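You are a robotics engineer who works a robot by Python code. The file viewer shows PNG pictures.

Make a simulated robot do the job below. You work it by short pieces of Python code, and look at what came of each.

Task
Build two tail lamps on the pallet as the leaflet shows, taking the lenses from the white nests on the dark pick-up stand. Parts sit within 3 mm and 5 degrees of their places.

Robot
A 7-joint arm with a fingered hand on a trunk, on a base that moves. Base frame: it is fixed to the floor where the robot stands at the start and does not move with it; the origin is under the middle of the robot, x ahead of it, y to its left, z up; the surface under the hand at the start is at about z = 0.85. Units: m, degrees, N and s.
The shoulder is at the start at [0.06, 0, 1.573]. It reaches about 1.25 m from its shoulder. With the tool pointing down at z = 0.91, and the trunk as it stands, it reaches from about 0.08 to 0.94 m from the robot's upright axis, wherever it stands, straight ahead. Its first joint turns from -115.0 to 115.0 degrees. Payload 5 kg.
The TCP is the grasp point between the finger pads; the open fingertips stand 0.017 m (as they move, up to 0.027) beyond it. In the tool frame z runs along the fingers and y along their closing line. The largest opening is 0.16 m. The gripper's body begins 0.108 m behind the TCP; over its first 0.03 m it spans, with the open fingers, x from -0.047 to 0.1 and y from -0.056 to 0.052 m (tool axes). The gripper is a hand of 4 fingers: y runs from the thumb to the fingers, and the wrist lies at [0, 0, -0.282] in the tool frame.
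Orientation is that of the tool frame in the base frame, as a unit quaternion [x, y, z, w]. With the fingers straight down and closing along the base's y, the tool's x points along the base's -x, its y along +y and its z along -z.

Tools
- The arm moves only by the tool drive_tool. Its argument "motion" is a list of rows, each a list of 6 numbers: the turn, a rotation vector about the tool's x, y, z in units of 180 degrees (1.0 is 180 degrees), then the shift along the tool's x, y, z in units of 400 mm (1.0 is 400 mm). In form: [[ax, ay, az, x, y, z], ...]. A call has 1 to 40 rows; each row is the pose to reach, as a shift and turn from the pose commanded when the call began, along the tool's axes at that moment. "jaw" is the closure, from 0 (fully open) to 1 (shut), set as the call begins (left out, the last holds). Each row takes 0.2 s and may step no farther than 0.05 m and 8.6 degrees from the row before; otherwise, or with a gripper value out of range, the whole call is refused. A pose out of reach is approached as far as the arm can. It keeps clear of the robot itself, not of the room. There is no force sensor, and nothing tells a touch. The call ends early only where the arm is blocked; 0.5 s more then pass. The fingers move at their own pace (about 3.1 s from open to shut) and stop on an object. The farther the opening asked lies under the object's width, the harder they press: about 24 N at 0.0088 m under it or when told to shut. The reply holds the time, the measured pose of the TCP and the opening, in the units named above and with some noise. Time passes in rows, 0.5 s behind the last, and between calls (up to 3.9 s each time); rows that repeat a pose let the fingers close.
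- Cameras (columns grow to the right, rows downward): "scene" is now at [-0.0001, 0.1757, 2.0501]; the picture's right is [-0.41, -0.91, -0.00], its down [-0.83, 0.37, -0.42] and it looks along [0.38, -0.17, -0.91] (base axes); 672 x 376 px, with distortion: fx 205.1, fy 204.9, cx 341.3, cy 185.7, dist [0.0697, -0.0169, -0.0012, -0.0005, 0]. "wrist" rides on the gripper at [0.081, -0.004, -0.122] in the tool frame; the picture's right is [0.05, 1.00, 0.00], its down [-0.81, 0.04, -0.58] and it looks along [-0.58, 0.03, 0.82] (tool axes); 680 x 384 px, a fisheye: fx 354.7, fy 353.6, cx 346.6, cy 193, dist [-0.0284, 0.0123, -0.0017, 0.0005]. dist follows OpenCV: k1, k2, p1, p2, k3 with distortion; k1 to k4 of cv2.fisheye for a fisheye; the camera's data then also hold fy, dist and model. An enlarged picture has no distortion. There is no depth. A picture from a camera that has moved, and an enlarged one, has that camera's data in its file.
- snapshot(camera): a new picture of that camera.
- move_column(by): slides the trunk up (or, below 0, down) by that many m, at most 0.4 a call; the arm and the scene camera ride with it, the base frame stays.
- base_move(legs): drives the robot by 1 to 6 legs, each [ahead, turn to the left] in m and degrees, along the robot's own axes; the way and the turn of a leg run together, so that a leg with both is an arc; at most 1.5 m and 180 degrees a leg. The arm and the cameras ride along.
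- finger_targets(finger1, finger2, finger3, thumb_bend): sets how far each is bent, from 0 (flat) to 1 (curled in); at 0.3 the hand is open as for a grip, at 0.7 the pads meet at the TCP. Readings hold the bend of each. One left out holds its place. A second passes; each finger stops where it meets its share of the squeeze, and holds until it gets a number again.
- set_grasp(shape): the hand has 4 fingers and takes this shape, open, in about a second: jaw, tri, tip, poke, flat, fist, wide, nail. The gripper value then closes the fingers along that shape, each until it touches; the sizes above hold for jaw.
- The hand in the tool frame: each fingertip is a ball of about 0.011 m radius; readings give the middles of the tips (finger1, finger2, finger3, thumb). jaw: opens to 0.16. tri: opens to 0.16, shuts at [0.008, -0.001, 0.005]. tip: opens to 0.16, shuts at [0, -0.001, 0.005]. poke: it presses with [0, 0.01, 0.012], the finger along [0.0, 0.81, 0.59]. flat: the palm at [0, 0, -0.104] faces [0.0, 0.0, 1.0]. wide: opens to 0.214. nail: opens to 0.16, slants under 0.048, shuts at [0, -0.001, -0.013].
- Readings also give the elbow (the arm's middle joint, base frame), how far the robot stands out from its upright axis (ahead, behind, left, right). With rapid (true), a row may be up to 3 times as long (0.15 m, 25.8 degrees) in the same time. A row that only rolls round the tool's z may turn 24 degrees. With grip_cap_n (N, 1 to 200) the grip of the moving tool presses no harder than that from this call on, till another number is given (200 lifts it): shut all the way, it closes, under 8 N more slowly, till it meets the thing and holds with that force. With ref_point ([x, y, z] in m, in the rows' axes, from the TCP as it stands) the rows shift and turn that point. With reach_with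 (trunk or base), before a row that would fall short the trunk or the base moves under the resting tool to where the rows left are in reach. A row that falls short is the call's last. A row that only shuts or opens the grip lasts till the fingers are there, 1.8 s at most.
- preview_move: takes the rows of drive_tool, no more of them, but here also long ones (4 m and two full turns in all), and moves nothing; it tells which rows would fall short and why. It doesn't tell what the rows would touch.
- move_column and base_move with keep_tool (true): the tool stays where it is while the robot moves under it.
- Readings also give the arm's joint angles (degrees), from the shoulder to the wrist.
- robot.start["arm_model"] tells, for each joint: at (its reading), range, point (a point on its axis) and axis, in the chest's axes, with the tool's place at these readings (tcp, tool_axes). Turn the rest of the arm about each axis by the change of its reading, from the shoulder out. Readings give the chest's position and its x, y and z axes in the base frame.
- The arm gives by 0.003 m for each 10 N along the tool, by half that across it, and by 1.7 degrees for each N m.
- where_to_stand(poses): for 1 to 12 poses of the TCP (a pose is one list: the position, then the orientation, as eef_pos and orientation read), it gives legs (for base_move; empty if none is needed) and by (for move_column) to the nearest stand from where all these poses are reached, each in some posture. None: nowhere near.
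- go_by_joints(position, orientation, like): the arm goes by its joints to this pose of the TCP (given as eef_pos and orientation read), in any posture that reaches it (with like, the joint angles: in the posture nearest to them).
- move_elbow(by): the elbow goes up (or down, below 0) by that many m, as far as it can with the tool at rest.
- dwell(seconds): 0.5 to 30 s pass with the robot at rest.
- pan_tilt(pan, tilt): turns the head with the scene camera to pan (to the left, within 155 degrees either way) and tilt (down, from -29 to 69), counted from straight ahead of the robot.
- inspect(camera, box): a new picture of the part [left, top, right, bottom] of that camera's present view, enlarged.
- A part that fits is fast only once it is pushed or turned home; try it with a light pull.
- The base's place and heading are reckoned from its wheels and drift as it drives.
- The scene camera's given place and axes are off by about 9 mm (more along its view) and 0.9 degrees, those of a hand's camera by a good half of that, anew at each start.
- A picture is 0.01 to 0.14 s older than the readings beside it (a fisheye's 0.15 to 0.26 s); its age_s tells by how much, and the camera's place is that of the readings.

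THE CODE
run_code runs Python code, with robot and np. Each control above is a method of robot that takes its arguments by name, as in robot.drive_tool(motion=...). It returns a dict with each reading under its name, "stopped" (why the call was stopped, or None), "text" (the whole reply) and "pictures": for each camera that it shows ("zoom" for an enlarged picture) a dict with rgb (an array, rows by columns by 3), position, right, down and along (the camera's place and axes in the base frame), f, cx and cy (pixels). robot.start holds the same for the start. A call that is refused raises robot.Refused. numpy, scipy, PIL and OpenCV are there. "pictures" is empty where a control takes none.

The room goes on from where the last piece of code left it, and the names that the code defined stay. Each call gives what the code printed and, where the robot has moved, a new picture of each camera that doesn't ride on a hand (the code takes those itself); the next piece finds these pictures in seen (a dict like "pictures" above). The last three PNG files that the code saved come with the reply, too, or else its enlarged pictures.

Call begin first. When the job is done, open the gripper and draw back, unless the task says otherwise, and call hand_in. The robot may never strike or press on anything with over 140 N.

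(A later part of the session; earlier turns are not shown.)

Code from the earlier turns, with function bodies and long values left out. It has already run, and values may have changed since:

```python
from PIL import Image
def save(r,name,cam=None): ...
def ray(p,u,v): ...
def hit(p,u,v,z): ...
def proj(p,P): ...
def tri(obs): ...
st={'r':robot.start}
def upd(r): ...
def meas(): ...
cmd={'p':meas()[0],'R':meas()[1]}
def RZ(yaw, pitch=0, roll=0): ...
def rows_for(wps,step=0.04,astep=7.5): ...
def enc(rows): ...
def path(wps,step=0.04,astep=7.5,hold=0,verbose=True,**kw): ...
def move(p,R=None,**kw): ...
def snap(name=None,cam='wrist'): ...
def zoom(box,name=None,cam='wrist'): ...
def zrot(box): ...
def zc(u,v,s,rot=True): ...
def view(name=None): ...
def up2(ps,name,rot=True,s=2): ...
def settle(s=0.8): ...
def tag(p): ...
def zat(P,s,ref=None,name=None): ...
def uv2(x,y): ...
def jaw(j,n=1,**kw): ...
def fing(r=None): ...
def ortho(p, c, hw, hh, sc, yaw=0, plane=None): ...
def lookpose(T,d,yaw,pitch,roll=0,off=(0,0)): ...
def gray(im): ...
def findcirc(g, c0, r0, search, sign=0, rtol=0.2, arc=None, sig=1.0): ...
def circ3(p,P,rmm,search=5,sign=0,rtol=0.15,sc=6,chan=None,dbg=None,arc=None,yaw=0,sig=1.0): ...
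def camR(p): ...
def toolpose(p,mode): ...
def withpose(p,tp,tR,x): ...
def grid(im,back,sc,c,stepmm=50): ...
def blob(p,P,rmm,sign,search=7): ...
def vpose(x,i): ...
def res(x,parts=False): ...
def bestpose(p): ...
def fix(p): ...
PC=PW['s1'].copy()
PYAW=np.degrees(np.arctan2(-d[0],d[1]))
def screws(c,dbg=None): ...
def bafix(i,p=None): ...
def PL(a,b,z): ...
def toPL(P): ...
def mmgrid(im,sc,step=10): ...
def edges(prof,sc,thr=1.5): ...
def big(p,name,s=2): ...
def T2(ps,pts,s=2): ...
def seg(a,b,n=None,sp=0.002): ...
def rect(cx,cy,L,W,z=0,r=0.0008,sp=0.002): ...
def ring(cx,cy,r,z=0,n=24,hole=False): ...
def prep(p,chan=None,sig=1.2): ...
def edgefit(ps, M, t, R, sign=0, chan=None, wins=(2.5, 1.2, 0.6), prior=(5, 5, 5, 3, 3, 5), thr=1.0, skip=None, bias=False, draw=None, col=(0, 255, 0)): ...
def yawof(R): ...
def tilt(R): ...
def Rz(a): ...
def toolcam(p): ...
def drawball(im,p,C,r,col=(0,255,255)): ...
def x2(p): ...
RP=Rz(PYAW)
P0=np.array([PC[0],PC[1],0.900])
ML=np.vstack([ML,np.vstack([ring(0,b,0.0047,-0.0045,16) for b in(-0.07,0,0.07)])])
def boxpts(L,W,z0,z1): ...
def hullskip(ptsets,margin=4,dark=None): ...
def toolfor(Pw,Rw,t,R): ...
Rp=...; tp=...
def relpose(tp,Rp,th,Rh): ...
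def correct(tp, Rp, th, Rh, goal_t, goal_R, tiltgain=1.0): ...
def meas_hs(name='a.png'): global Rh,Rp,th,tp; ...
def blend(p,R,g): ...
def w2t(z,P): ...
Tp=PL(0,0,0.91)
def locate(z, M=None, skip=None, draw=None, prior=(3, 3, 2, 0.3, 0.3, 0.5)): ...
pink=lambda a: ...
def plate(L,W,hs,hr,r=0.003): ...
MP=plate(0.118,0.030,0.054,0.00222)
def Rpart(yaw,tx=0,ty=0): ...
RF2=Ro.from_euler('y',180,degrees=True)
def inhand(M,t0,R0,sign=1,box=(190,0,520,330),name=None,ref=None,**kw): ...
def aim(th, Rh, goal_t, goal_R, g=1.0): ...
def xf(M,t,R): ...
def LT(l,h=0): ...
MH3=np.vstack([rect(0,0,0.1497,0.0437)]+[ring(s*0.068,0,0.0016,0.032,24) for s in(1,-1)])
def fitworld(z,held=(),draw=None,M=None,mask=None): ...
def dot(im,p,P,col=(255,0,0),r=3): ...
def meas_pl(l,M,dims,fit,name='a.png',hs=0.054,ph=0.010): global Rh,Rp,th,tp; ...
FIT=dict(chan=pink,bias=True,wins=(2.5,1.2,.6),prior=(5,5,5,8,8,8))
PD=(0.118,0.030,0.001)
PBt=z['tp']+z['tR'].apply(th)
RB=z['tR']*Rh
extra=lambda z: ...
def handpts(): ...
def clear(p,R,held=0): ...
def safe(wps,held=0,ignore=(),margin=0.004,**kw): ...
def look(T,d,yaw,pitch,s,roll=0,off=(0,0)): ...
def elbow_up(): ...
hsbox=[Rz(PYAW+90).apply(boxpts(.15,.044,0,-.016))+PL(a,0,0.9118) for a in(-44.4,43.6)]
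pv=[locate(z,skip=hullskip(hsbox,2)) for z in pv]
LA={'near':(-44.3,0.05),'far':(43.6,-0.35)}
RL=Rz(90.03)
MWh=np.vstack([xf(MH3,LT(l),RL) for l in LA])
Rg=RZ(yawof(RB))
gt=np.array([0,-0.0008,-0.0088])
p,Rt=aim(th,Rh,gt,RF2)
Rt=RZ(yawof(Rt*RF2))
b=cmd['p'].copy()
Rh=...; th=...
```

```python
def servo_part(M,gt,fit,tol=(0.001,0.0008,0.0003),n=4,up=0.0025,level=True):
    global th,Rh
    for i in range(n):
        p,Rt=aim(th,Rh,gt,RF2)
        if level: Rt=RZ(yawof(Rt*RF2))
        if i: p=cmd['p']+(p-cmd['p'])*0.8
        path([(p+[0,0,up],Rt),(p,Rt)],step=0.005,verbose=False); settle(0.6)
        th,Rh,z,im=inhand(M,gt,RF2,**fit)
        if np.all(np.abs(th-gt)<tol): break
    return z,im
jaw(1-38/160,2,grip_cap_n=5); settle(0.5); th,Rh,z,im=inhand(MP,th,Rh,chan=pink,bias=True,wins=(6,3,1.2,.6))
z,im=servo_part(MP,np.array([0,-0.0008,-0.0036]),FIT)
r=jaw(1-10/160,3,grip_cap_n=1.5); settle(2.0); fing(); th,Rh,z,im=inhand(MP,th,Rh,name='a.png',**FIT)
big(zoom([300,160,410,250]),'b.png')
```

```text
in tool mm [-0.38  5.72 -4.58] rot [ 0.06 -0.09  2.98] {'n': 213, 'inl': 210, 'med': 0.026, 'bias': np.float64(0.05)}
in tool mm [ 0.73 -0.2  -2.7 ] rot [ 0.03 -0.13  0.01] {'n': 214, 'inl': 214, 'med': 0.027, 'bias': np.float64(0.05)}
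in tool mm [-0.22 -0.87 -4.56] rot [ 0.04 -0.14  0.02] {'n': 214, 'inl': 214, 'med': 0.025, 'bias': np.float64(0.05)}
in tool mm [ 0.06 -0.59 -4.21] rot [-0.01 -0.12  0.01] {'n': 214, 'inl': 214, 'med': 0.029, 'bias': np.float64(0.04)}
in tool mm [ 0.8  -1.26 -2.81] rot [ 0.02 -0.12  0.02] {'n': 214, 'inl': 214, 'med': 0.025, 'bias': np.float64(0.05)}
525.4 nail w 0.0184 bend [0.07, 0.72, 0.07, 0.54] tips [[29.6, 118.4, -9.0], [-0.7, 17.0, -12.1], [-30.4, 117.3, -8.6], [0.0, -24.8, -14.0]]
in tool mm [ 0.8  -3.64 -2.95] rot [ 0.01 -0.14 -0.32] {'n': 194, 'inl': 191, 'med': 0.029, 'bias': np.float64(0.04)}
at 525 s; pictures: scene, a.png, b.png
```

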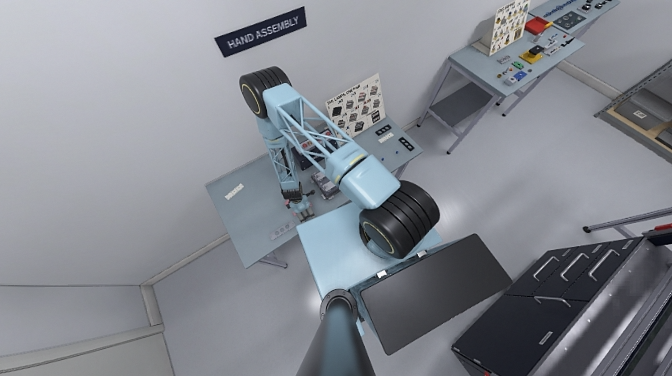

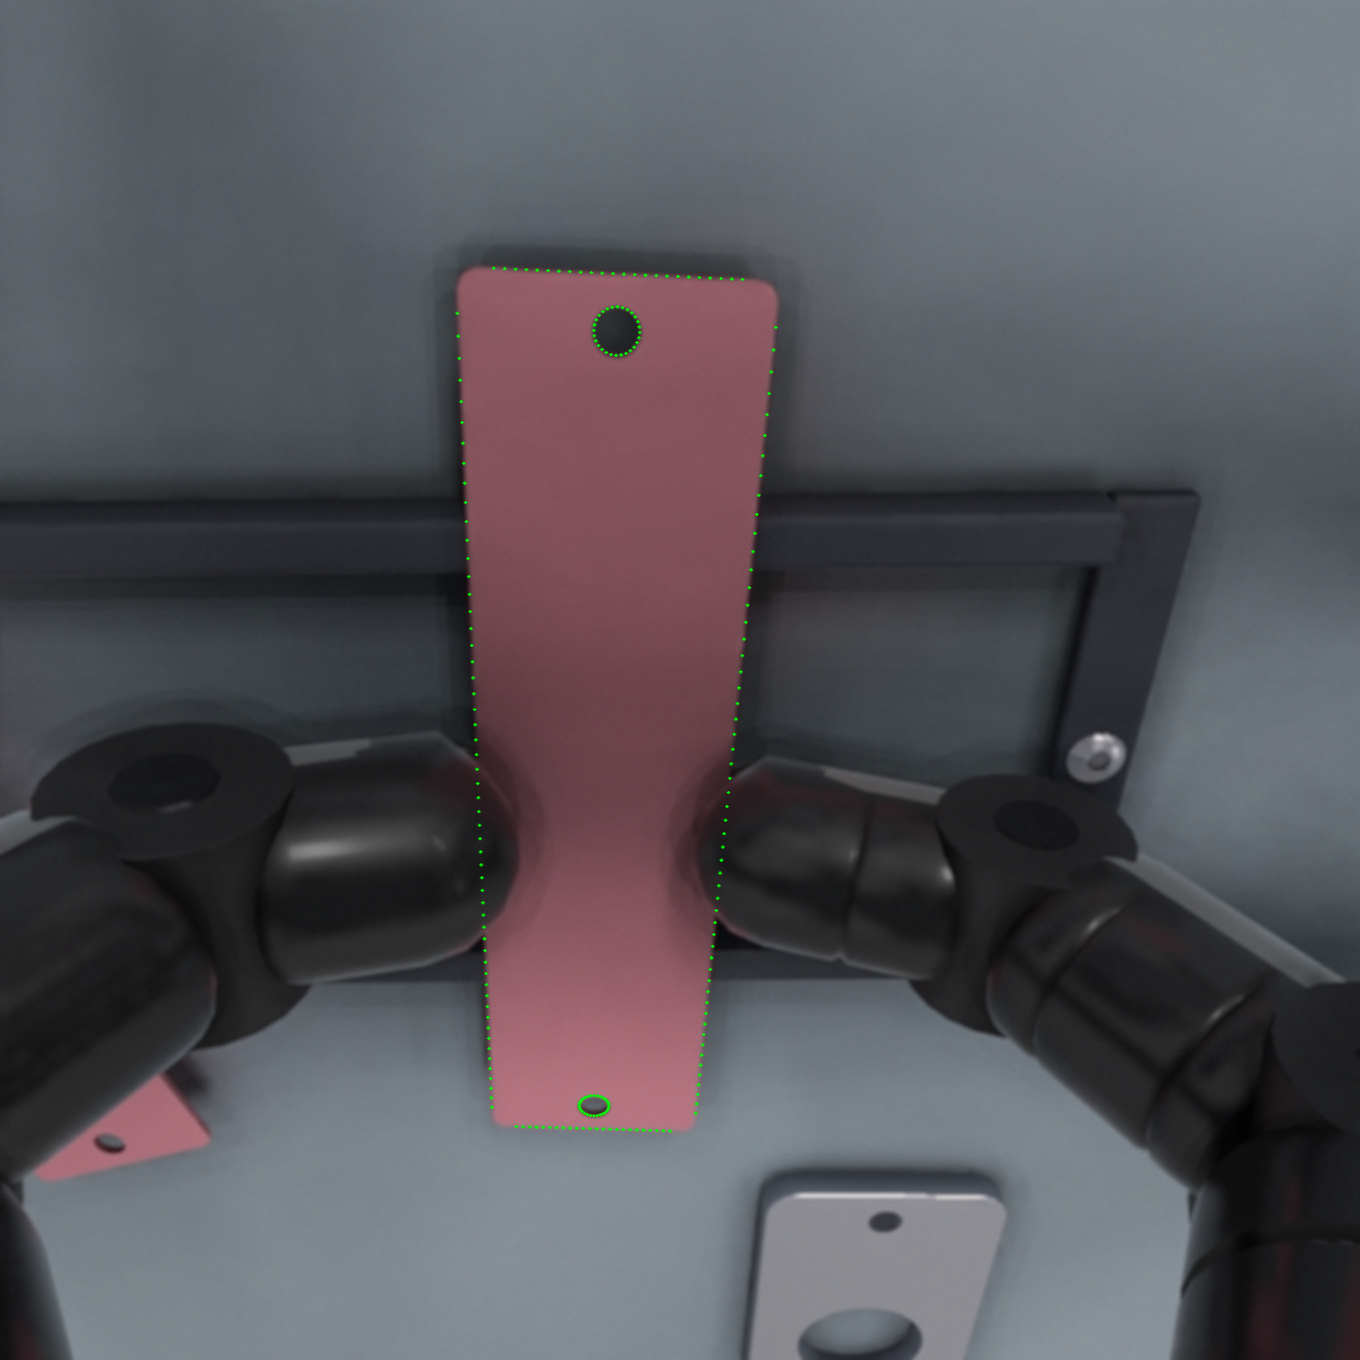

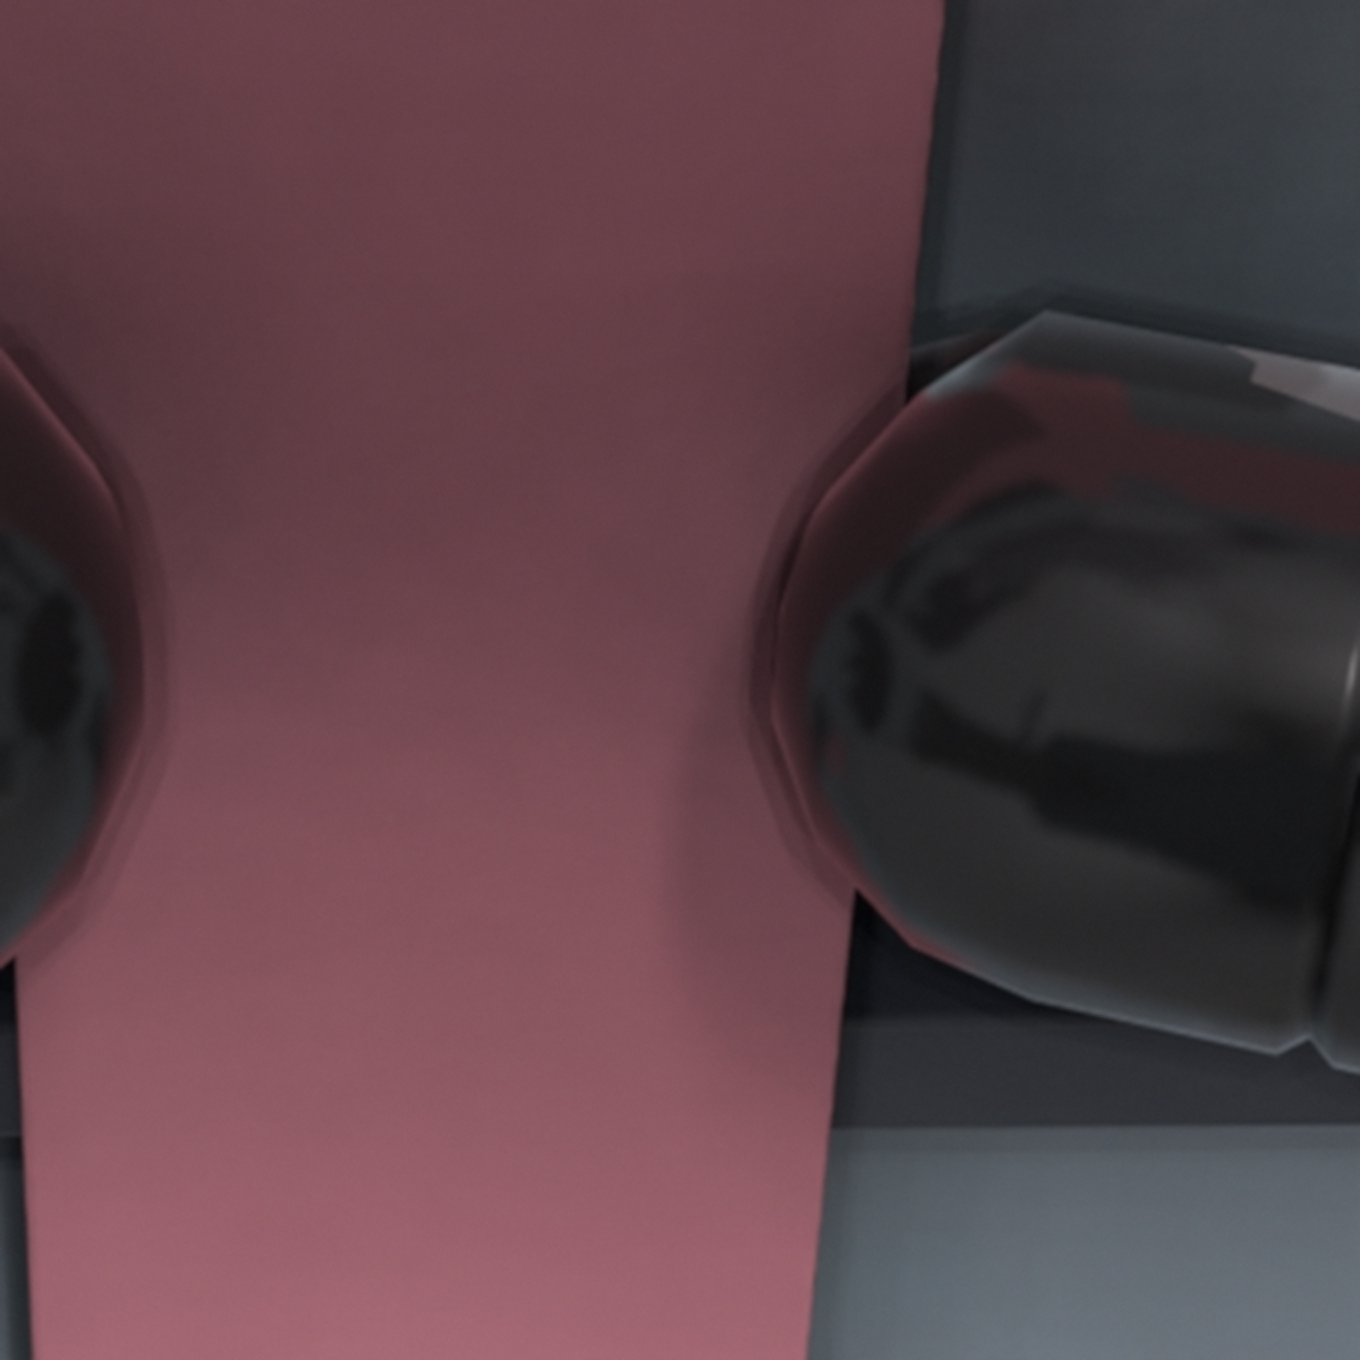

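```python
move(cmd['p']+[0,0,0.006],step=0.0015,verbose=False); settle(0.6); fing(); th,Rh,z,im=inhand(MP,th,Rh,**FIT)
b=cmd['p'].copy()
for k in range(4):
    path([(b+[0,0,0.008],None),(b,None),(b+[0.006,0,0.003],None),(b+[-0.006,0,0.003],None),(b+[0,0.004,0.003],None),(b,None)],step=0.012,verbose=False); settle(5); fing(); th,Rh,z,im=inhand(MP,th,Rh,name='a.png',**FIT)
```

```text
527.3 nail w 0.0184 bend [0.07, 0.72, 0.07, 0.54] tips [[29.6, 118.4, -9.0], [-0.7, 17.0, -12.1], [-30.4, 117.3, -8.6], [0.0, -24.8, -14.0]]
in tool mm [ 0.83 -3.63 -2.93] rot [ 0.1  -0.18 -0.32] {'n': 194, 'inl': 191, 'med': 0.033, 'bias': np.float64(0.04)}
533.8 nail w 0.0184 bend [0.07, 0.72, 0.07, 0.54] tips [[29.6, 118.4, -9.0], [-0.7, 17.0, -12.1], [-30.4, 117.3, -8.6], [0.0, -24.8, -14.0]]
in tool mm [ 0.84 -3.62 -2.94] rot [ 0.18 -0.17 -0.32] {'n': 194, 'inl': 191, 'med': 0.032, 'bias': np.float64(0.04)}
540.3 nail w 0.0184 bend [0.07, 0.72, 0.07, 0.54] tips [[29.6, 118.4, -9.0], [-0.7, 17.0, -12.1], [-30.4, 117.3, -8.6], [0.0, -24.8, -14.0]]
in tool mm [ 0.82 -3.63 -2.9 ] rot [ 0.18 -0.2  -0.32] {'n': 194, 'inl': 191, 'med': 0.03, 'bias': np.float64(0.04)}
546.9 nail w 0.0183 bend [0.07, 0.72, 0.07, 0.54] tips [[29.6, 118.4, -9.0], [-0.7, 17.0, -12.1], [-30.4, 117.3, -8.6], [0.0, -24.8, -14.0]]
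in tool mm [ 0.84 -3.64 -2.93] rot [ 0.11 -0.18 -0.32] {'n': 195, 'inl': 191, 'med': 0.032, 'bias': np.float64(0.04)}
553.6 nail w 0.0183 bend [0.07, 0.72, 0.07, 0.54] tips [[29.6, 118.4, -9.0], [-0.7, 17.0, -12.1], [-30.4, 117.3, -8.6], [0.0, -24.8, -14.0]]
in tool mm [ 0.82 -3.64 -2.89] rot [ 0.17 -0.21 -0.32] {'n': 195, 'inl': 191, 'med': 0.031, 'bias': np.float64(0.04)}
at 554 s; pictures: scene, a.png
```

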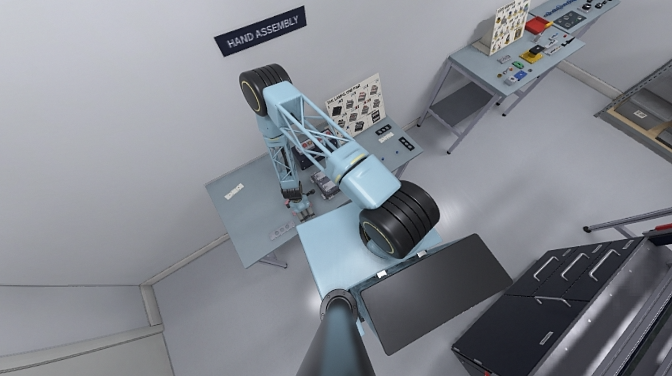

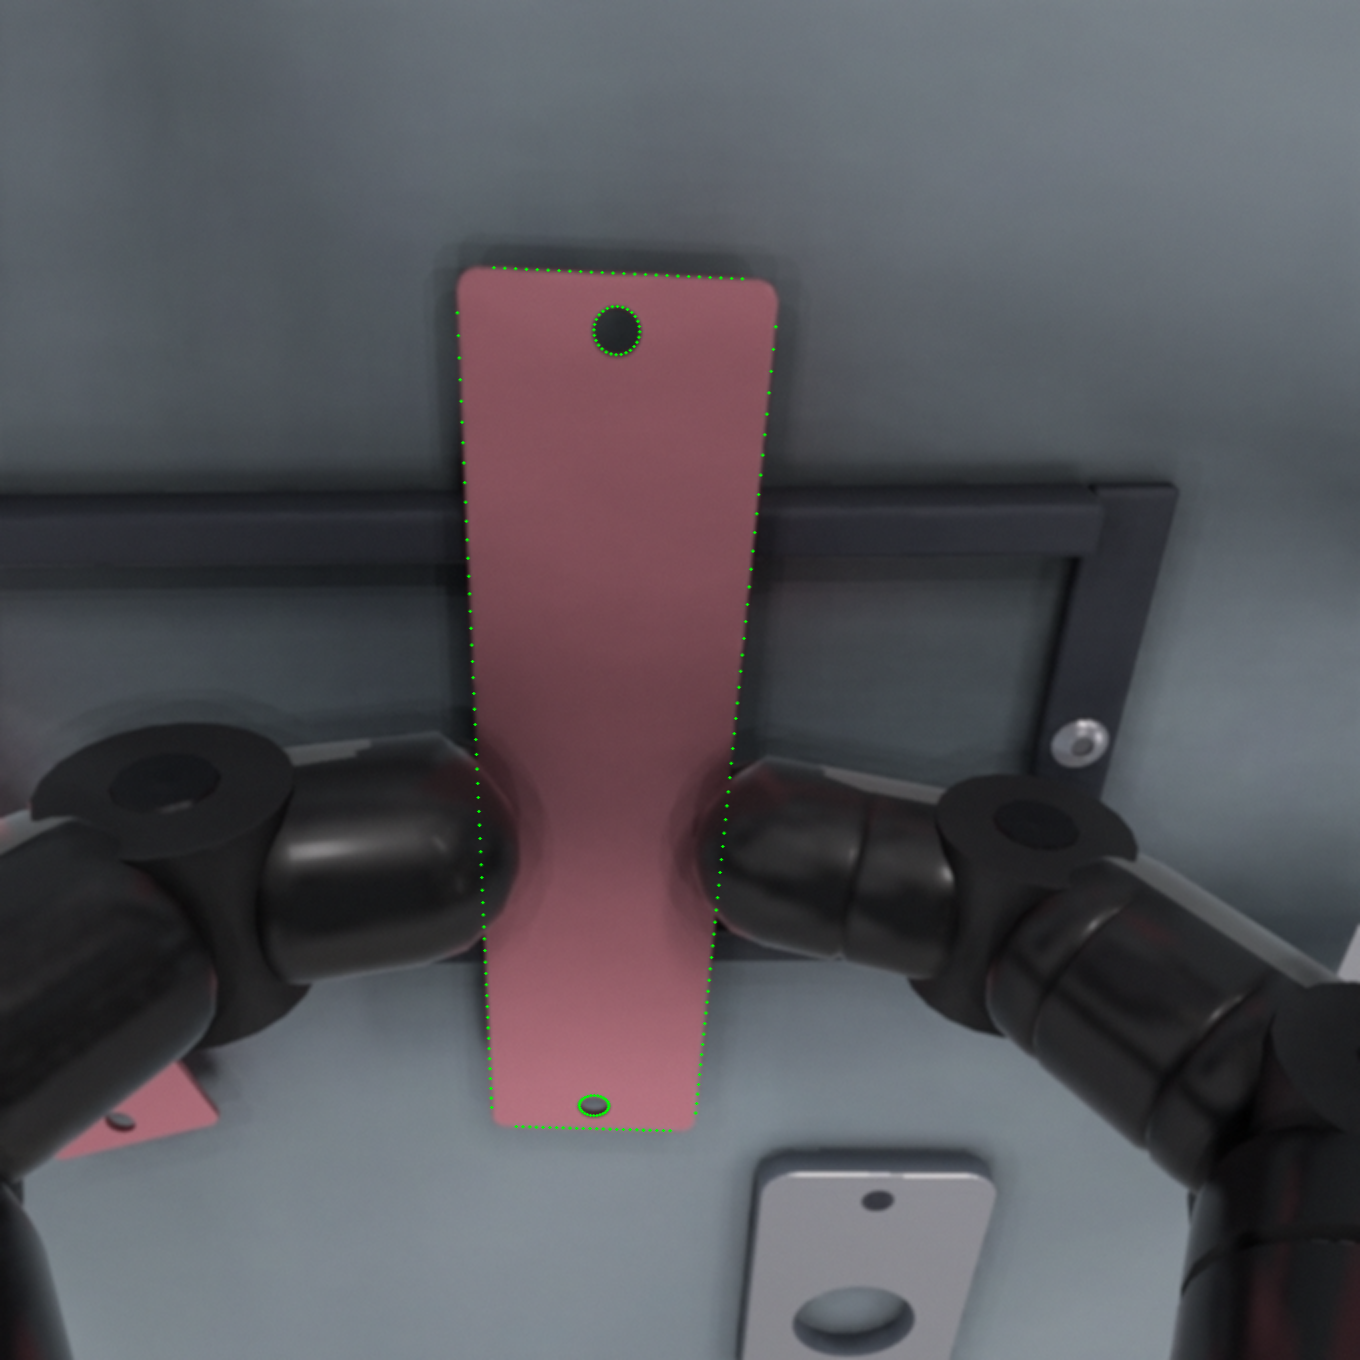

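```python
def carry(l,h,zc=0.958,step=0.012):
    Rw=RP*RL; p,Rt=toolfor(RP.apply(LT(l,h))+P0,Rw,th,Rh)
    move([cmd['p'][0],cmd['p'][1],zc],step=0.01,verbose=False); fing()
    path([([p[0],p[1],zc],Rt)],step=step,astep=2.5,verbose=False); fing()
    return p,Rt
p,Rt=carry('far',15); settle(0.6)
t,R,e,z,im=meas_pl('far',MP,PD,FIT,name=None); print(st['r']['joint angles'])
def goal_pl(l,h,g=1.0,tg=1.0,off=(0,0)):
    GR=RL if (Rp.inv()*Rh).apply([1,0,0])@RL.apply([1,0,0])>0 else RL*Rz(180)
    p,Rt=correct(tp,Rp,th,Rh,LT(l,h)+RL.apply([off[0]/1000,off[1]/1000,0]),GR,tg); q,Rt=blend(p,Rt,g); q[2]=p[2]; return q,Rt
p,Rt=goal_pl('far',14.5,1,0.7); move(p,Rt,step=0.008,verbose=False); settle(0.6)
t,R,e,z,im=meas_pl('far',MP,PD,FIT)
```

```text
556.0 nail w 0.0183 bend [0.07, 0.72, 0.07, 0.54] tips [[29.6, 118.4, -9.0], [-0.7, 17.0, -12.1], [-30.4, 117.3, -8.6], [0.0, -24.8, -14.0]]
560.8 nail w 0.0183 bend [0.07, 0.72, 0.07, 0.54] tips [[29.6, 118.4, -9.0], [-0.7, 17.0, -12.1], [-30.4, 117.3, -8.6], [0.0, -24.8, -14.0]]
in tool mm [ 0.77 -3.7  -2.76] rot [ 0.11 -0.34 -0.35] {'n': 187, 'inl': 180, 'med': 0.049, 'bias': np.float64(0.02)}
 lamp frame: centre [-0.1  -0.62 50.51] rot [-0.3  -0.24 -0.09] holes (underside) vs pins [[-0.1, -0.54, 49.29], [-0.1, -0.71, 49.73]] {'n': 301, 'inl': 248, 'med': 0.075, 'bias': np.float64(-0.0)}
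[0.0, 68.3, 0.2, 111.7, -145.4, 0.4, -44.9]
in tool mm [ 0.74 -3.69 -2.8 ] rot [ 0.09 -0.25 -0.32] {'n': 195, 'inl': 177, 'med': 0.04, 'bias': np.float64(-0.0)}
 lamp frame: centre [ 1.01  0.05 14.69] rot [ 0.02 -0.15 -0.33] holes (underside) vs pins [[1.01, 0.37, 13.56], [1.01, -0.26, 13.83]] {'n': 362, 'inl': 265, 'med': 0.087, 'bias': np.float64(-0.0)}
at 563 s; pictures: scene, a.png
```

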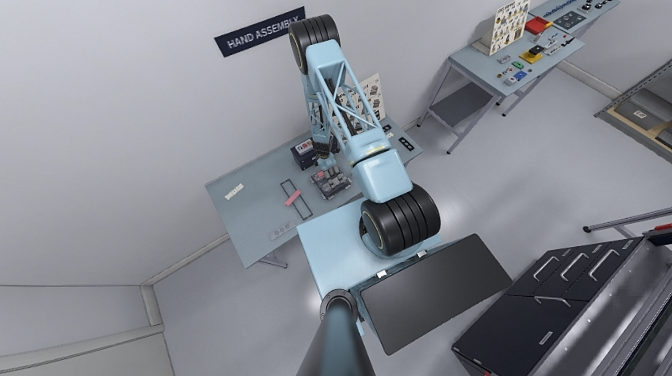

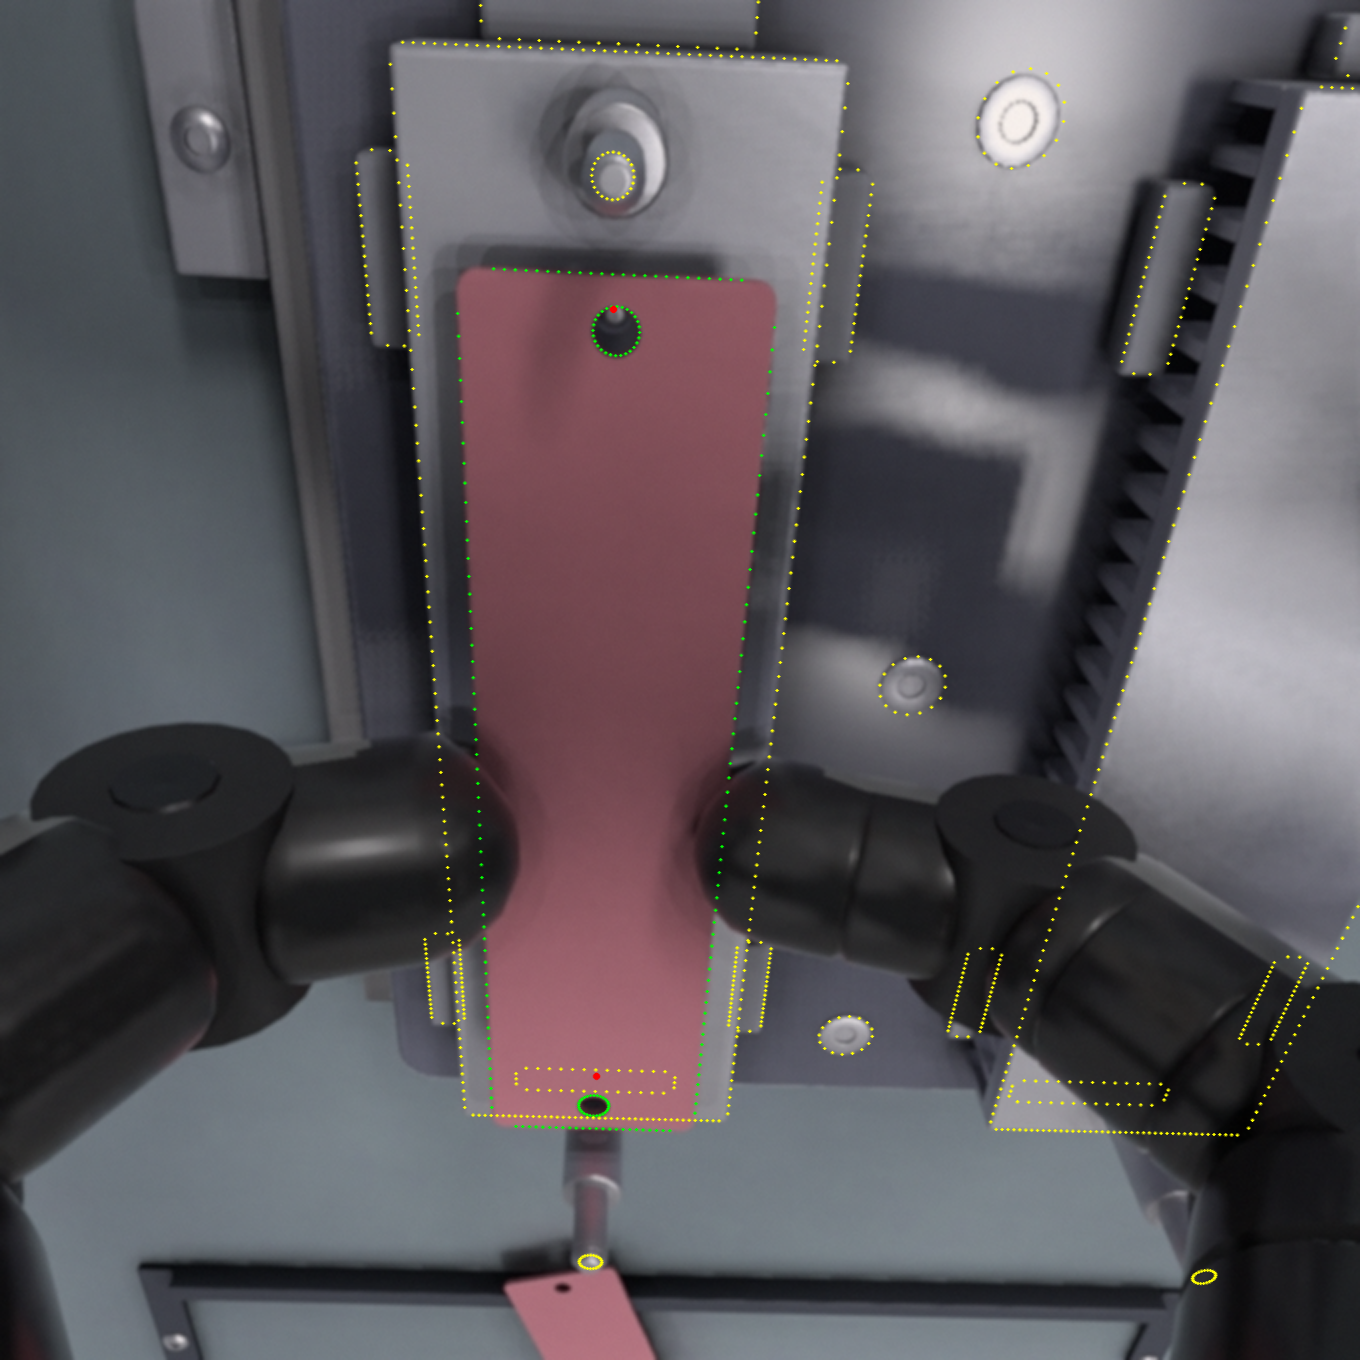

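```python
def align(l,h,M,dims,fit,tol=0.45,n=4,off=(0,0),up=0.002,**kw):
    global t,R,e
    for i in range(n):
        p,Rt=goal_pl(l,h,0.8 if i==0 else 0.55,0.5,off); path([(p+[0,0,up],Rt),(p,Rt)],step=0.004,verbose=False); settle(0.6)
        t,R,e,z,im=meas_pl(l,M,dims,fit,**kw)
        if np.linalg.norm(e[:,:2]-off,axis=1).max()<tol: return True
    return False
ok=align('far',12.6,MP,PD,FIT,off=(0.3,0)); print(ok)
big(zoom([300,10,380,90]),'b.png',1)
```

```text
in tool mm [ 0.73 -3.69 -2.83] rot [ 0.13 -0.25 -0.32] {'n': 195, 'inl': 178, 'med': 0.043, 'bias': np.float64(-0.0)}
 lamp frame: centre [ 1.1  -0.47 11.82] rot [-0.   -0.12 -0.34] holes (underside) vs pins [[1.11, -0.15, 10.71], [1.11, -0.79, 10.93]] {'n': 391, 'inl': 283, 'med': 0.087, 'bias': np.float64(-0.0)}
in tool mm [ 0.7  -3.68 -2.8 ] rot [ 0.15 -0.28 -0.32] {'n': 195, 'inl': 183, 'med': 0.044, 'bias': np.float64(0.01)}
 lamp frame: centre [ 0.4  -0.42 12.23] rot [ 0.02 -0.09  0.17] holes (underside) vs pins [[0.4, -0.58, 11.15], [0.4, -0.25, 11.31]] {'n': 368, 'inl': 250, 'med': 0.099, 'bias': np.float64(-0.0)}
in tool mm [ 0.7  -3.69 -2.78] rot [ 0.16 -0.26 -0.32] {'n': 195, 'inl': 190, 'med': 0.047, 'bias': np.float64(0.01)}
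 lamp frame: centre [-0.96  0.08 12.44] rot [-0.03 -0.15  0.16] holes (underside) vs pins [[-0.95, -0.08, 11.3], [-0.95, 0.23, 11.58]] {'n': 361, 'inl': 267, 'med': 0.081, 'bias': np.float64(-0.0)}
in tool mm [ 0.71 -3.69 -2.79] rot [ 0.   -0.26 -0.32] {'n': 194, 'inl': 176, 'med': 0.042, 'bias': np.float64(0.0)}
 lamp frame: centre [ 0.75  0.04 12.51] rot [ 0.16 -0.1   0.17] holes (underside) vs pins [[0.75, -0.12, 11.41], [0.75, 0.2, 11.61]] {'n': 371, 'inl': 257, 'med': 0.091, 'bias': np.float64(-0.0)}
False
at 569 s; pictures: scene, a.png, b.png
```

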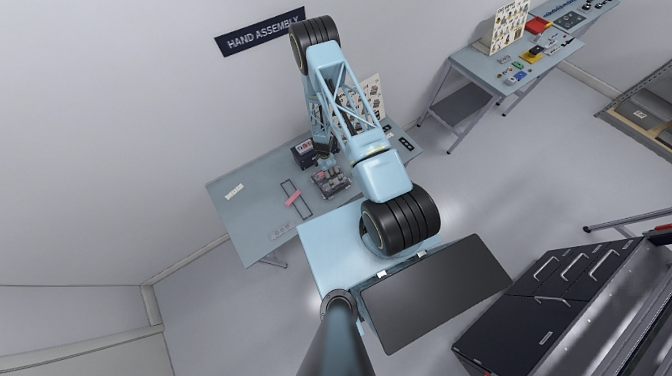

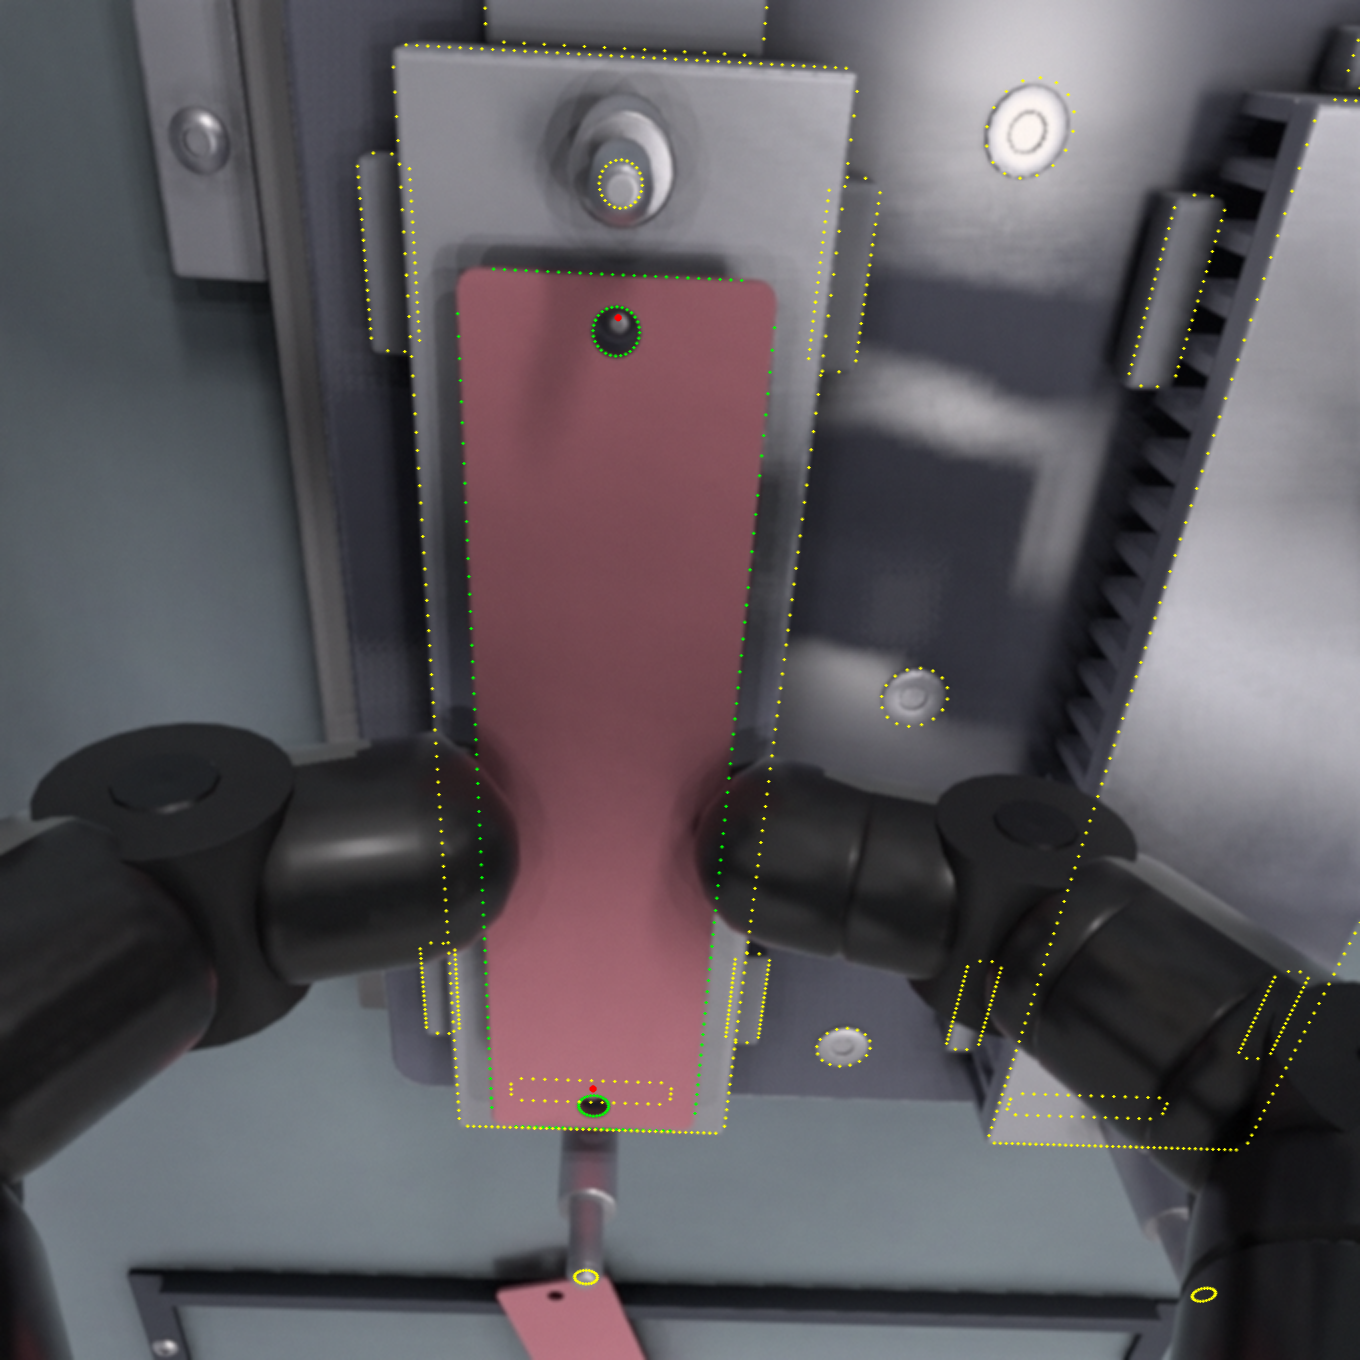

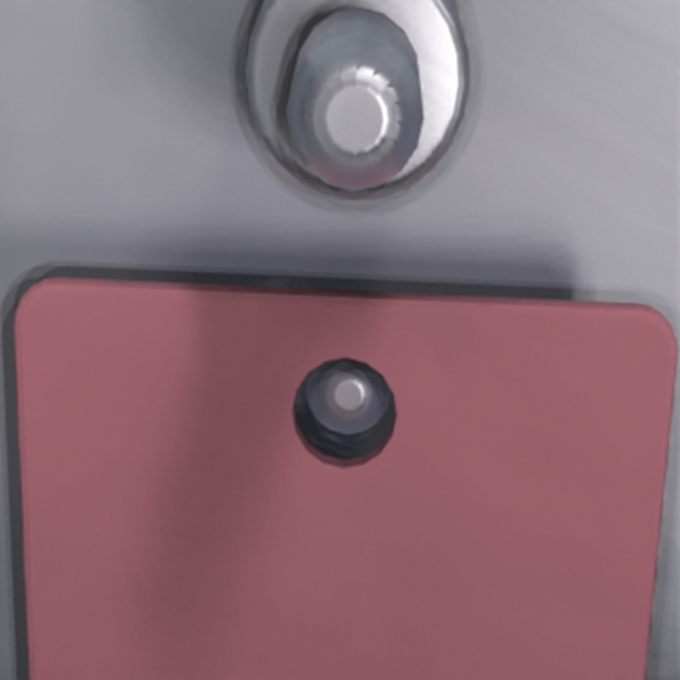

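```python
def lower(l,hend,M,dims,fit,stepmm=2.0,**kw):
    global t,R,e
    th0,Rh0=th.copy(),Rh; z=im=None
    for i in range(12):
        rem=t[2]*1000-hend
        if rem<0.5: return True
        h0=t[2]; d=min(stepmm,max(rem,1.25)); move(cmd['p']-[0,0,d/1000],verbose=False); settle(0.5)
        t,R,e,z,im=meas_pl(l,M,dims,fit,**kw)
        if np.degrees((Rh*Rh0.inv()).magnitude())>1.5 or abs(th[2]-th0[2])>0.0012 or (h0-t[2])*1000<0.25*d: print('contact'); fing(); return False
lower('far',2.4,MP,PD,FIT)
```

```text
in tool mm [ 0.72 -3.68 -2.81] rot [ 0.19 -0.25 -0.32] {'n': 194, 'inl': 184, 'med': 0.043, 'bias': np.float64(0.01)}
 lamp frame: centre [ 0.61  0.01 11.46] rot [-0.06 -0.13  0.17] holes (underside) vs pins [[0.61, -0.15, 10.33], [0.61, 0.17, 10.58]] {'n': 356, 'inl': 263, 'med': 0.101, 'bias': np.float64(-0.0)}
in tool mm [ 0.91 -3.68 -3.35] rot [ 0.27  0.03 -0.32] {'n': 195, 'inl': 191, 'med': 0.04, 'bias': np.float64(-0.07)}
 lamp frame: centre [ 0.71 -0.11  9.75] rot [-0.08  0.2   0.18] holes (underside) vs pins [[0.7, -0.28, 8.94], [0.7, 0.06, 8.56]] {'n': 387, 'inl': 269, 'med': 0.084, 'bias': np.float64(-0.0)}
in tool mm [ 1.12 -3.68 -3.79] rot [ 0.12  0.26 -0.3 ] {'n': 191, 'inl': 179, 'med': 0.041, 'bias': np.float64(-0.14)}
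 lamp frame: centre [ 0.21 -0.17  8.12] rot [-0.01  0.4   0.15] holes (underside) vs pins [[0.21, -0.32, 7.49], [0.21, -0.03, 6.74]] {'n': 398, 'inl': 305, 'med': 0.082, 'bias': np.float64(-0.0)}
in tool mm [ 1.15 -3.92 -3.75] rot [-0.29  0.24 -0.12] {'n': 188, 'inl': 158, 'med': 0.043, 'bias': np.float64(-0.15)}
 lamp frame: centre [ 0.53 -0.03  6.08] rot [ 0.51  0.46 -0.03] holes (underside) vs pins [[0.52, 0.01, 5.51], [0.52, -0.05, 4.65]] {'n': 402, 'inl': 290, 'med': 0.068, 'bias': np.float64(-0.0)}
in tool mm [ 0.99 -3.92 -3.51] rot [-0.23  0.17 -0.12] {'n': 181, 'inl': 164, 'med': 0.039, 'bias': np.float64(-0.14)}
 lamp frame: centre [0.81 0.32 3.37] rot [ 0.54  0.38 -0.03] holes (underside) vs pins [[0.8, 0.36, 2.73], [0.8, 0.3, 2.01]] {'n': 373, 'inl': 297, 'med': 0.066, 'bias': np.float64(-0.0)}
in tool mm [ 0.84 -3.93 -3.25] rot [-0.27  0.06 -0.11] {'n': 183, 'inl': 166, 'med': 0.044, 'bias': np.float64(-0.12)}
 lamp frame: centre [0.38 0.34 1.96] rot [ 0.57  0.26 -0.04] holes (underside) vs pins [[0.37, 0.39, 1.21], [0.37, 0.32, 0.71]] {'n': 368, 'inl': 300, 'med': 0.069, 'bias': np.float64(-0.0)}
at 575 s; pictures: scene, a.png
```

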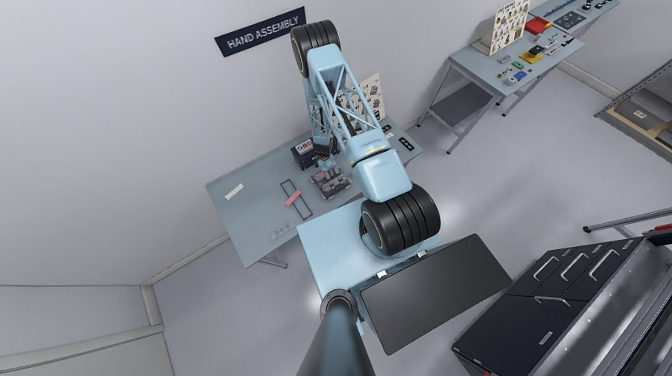

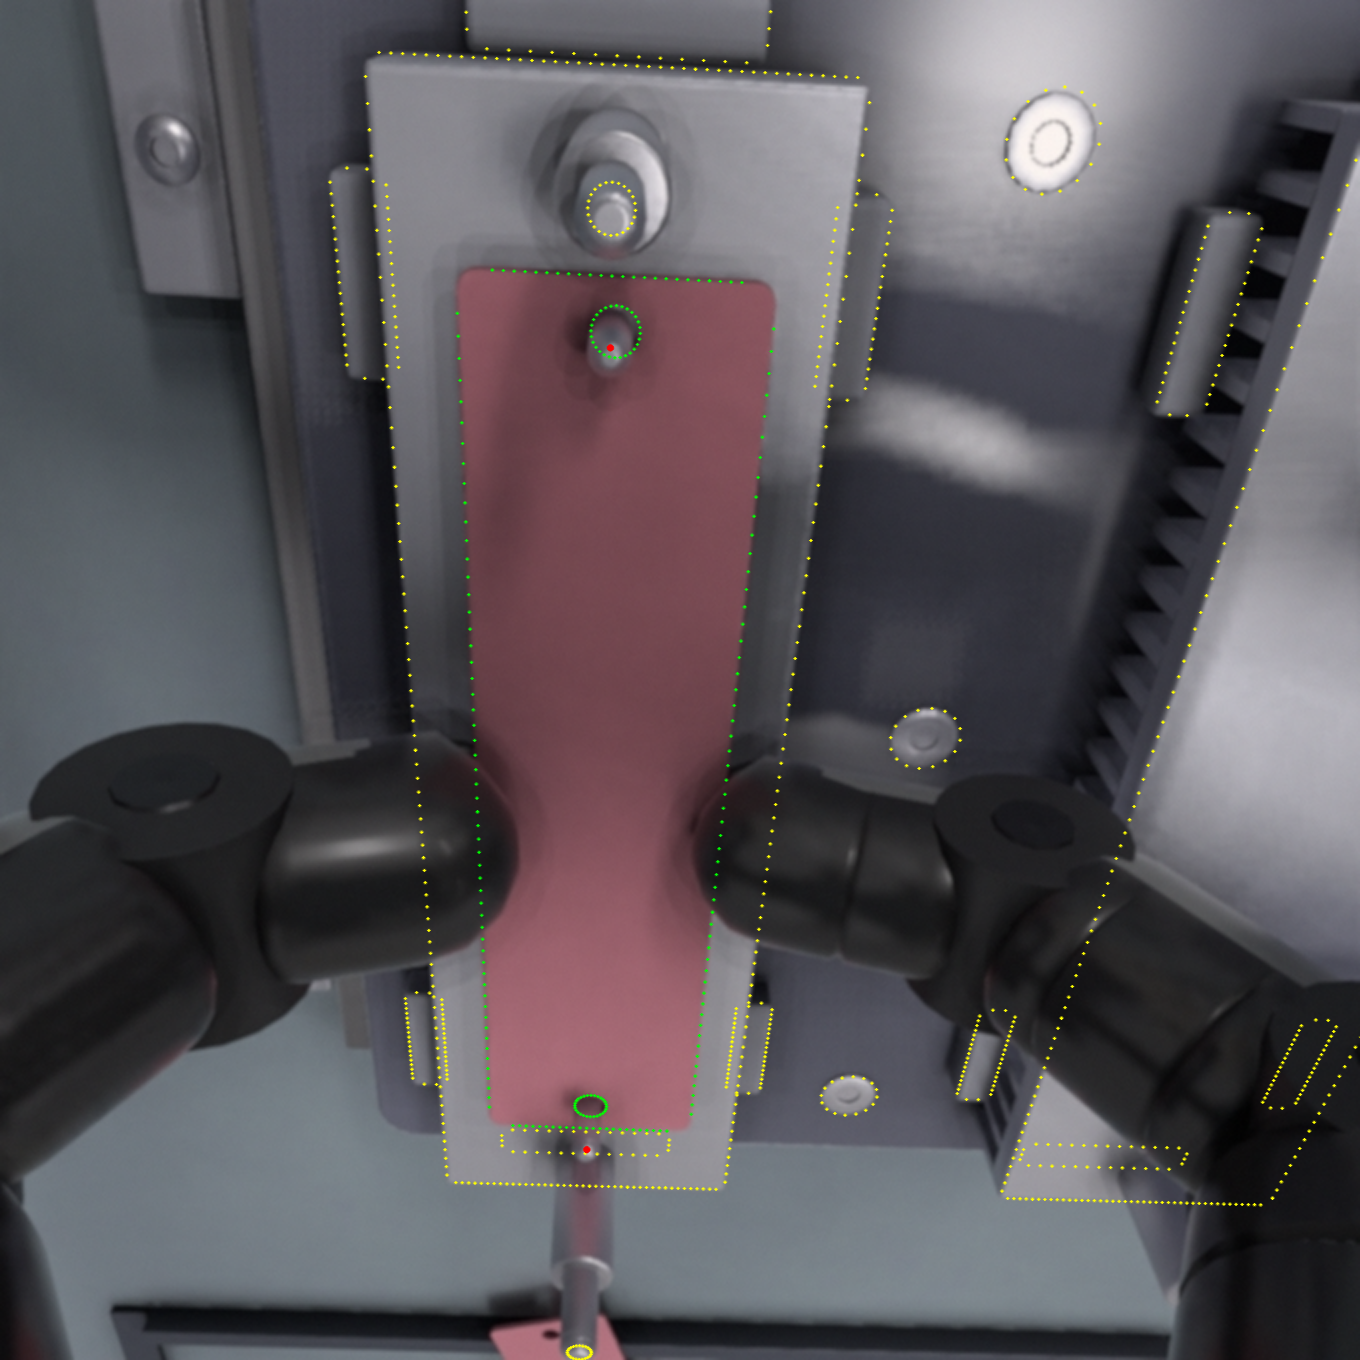

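```python
jaw(1-36/160,2,grip_cap_n=5); settle(0.6); fing()
move(cmd['p']+[0,0,0.006],step=0.003,verbose=False); move(cmd['p']+[0,0,0.04],step=0.015,verbose=False); settle(0.6)
th=th+[0,0,0.047]
t,R,e,z,im=meas_pl('far',MP,PD,dict(chan=pink,bias=True,wins=(4,2,1,.6),prior=(5,5,5,3,3,3)))
```

```text
577.5 nail w 0.0369 bend [0.02, 0.66, 0.02, 0.5] tips [[30.3, 122.7, -12.4], [-0.2, 28.1, -11.8], [-30.2, 123.8, -15.2], [0.2, -30.3, -13.5]]
in tool mm [-0.19 -5.74 43.3 ] rot [ 0.19  0.07 -0.23] {'n': 201, 'inl': 194, 'med': 0.045, 'bias': np.float64(-0.17)}
 lamp frame: centre [ 0.12 -0.25  1.48] rot [0.23 0.11 0.11] holes (underside) vs pins [[0.12, -0.35, 0.58], [0.12, -0.14, 0.37]] {'n': 500, 'inl': 398, 'med': 0.086, 'bias': np.float64(-0.0)}
at 580 s; pictures: scene, a.png
```

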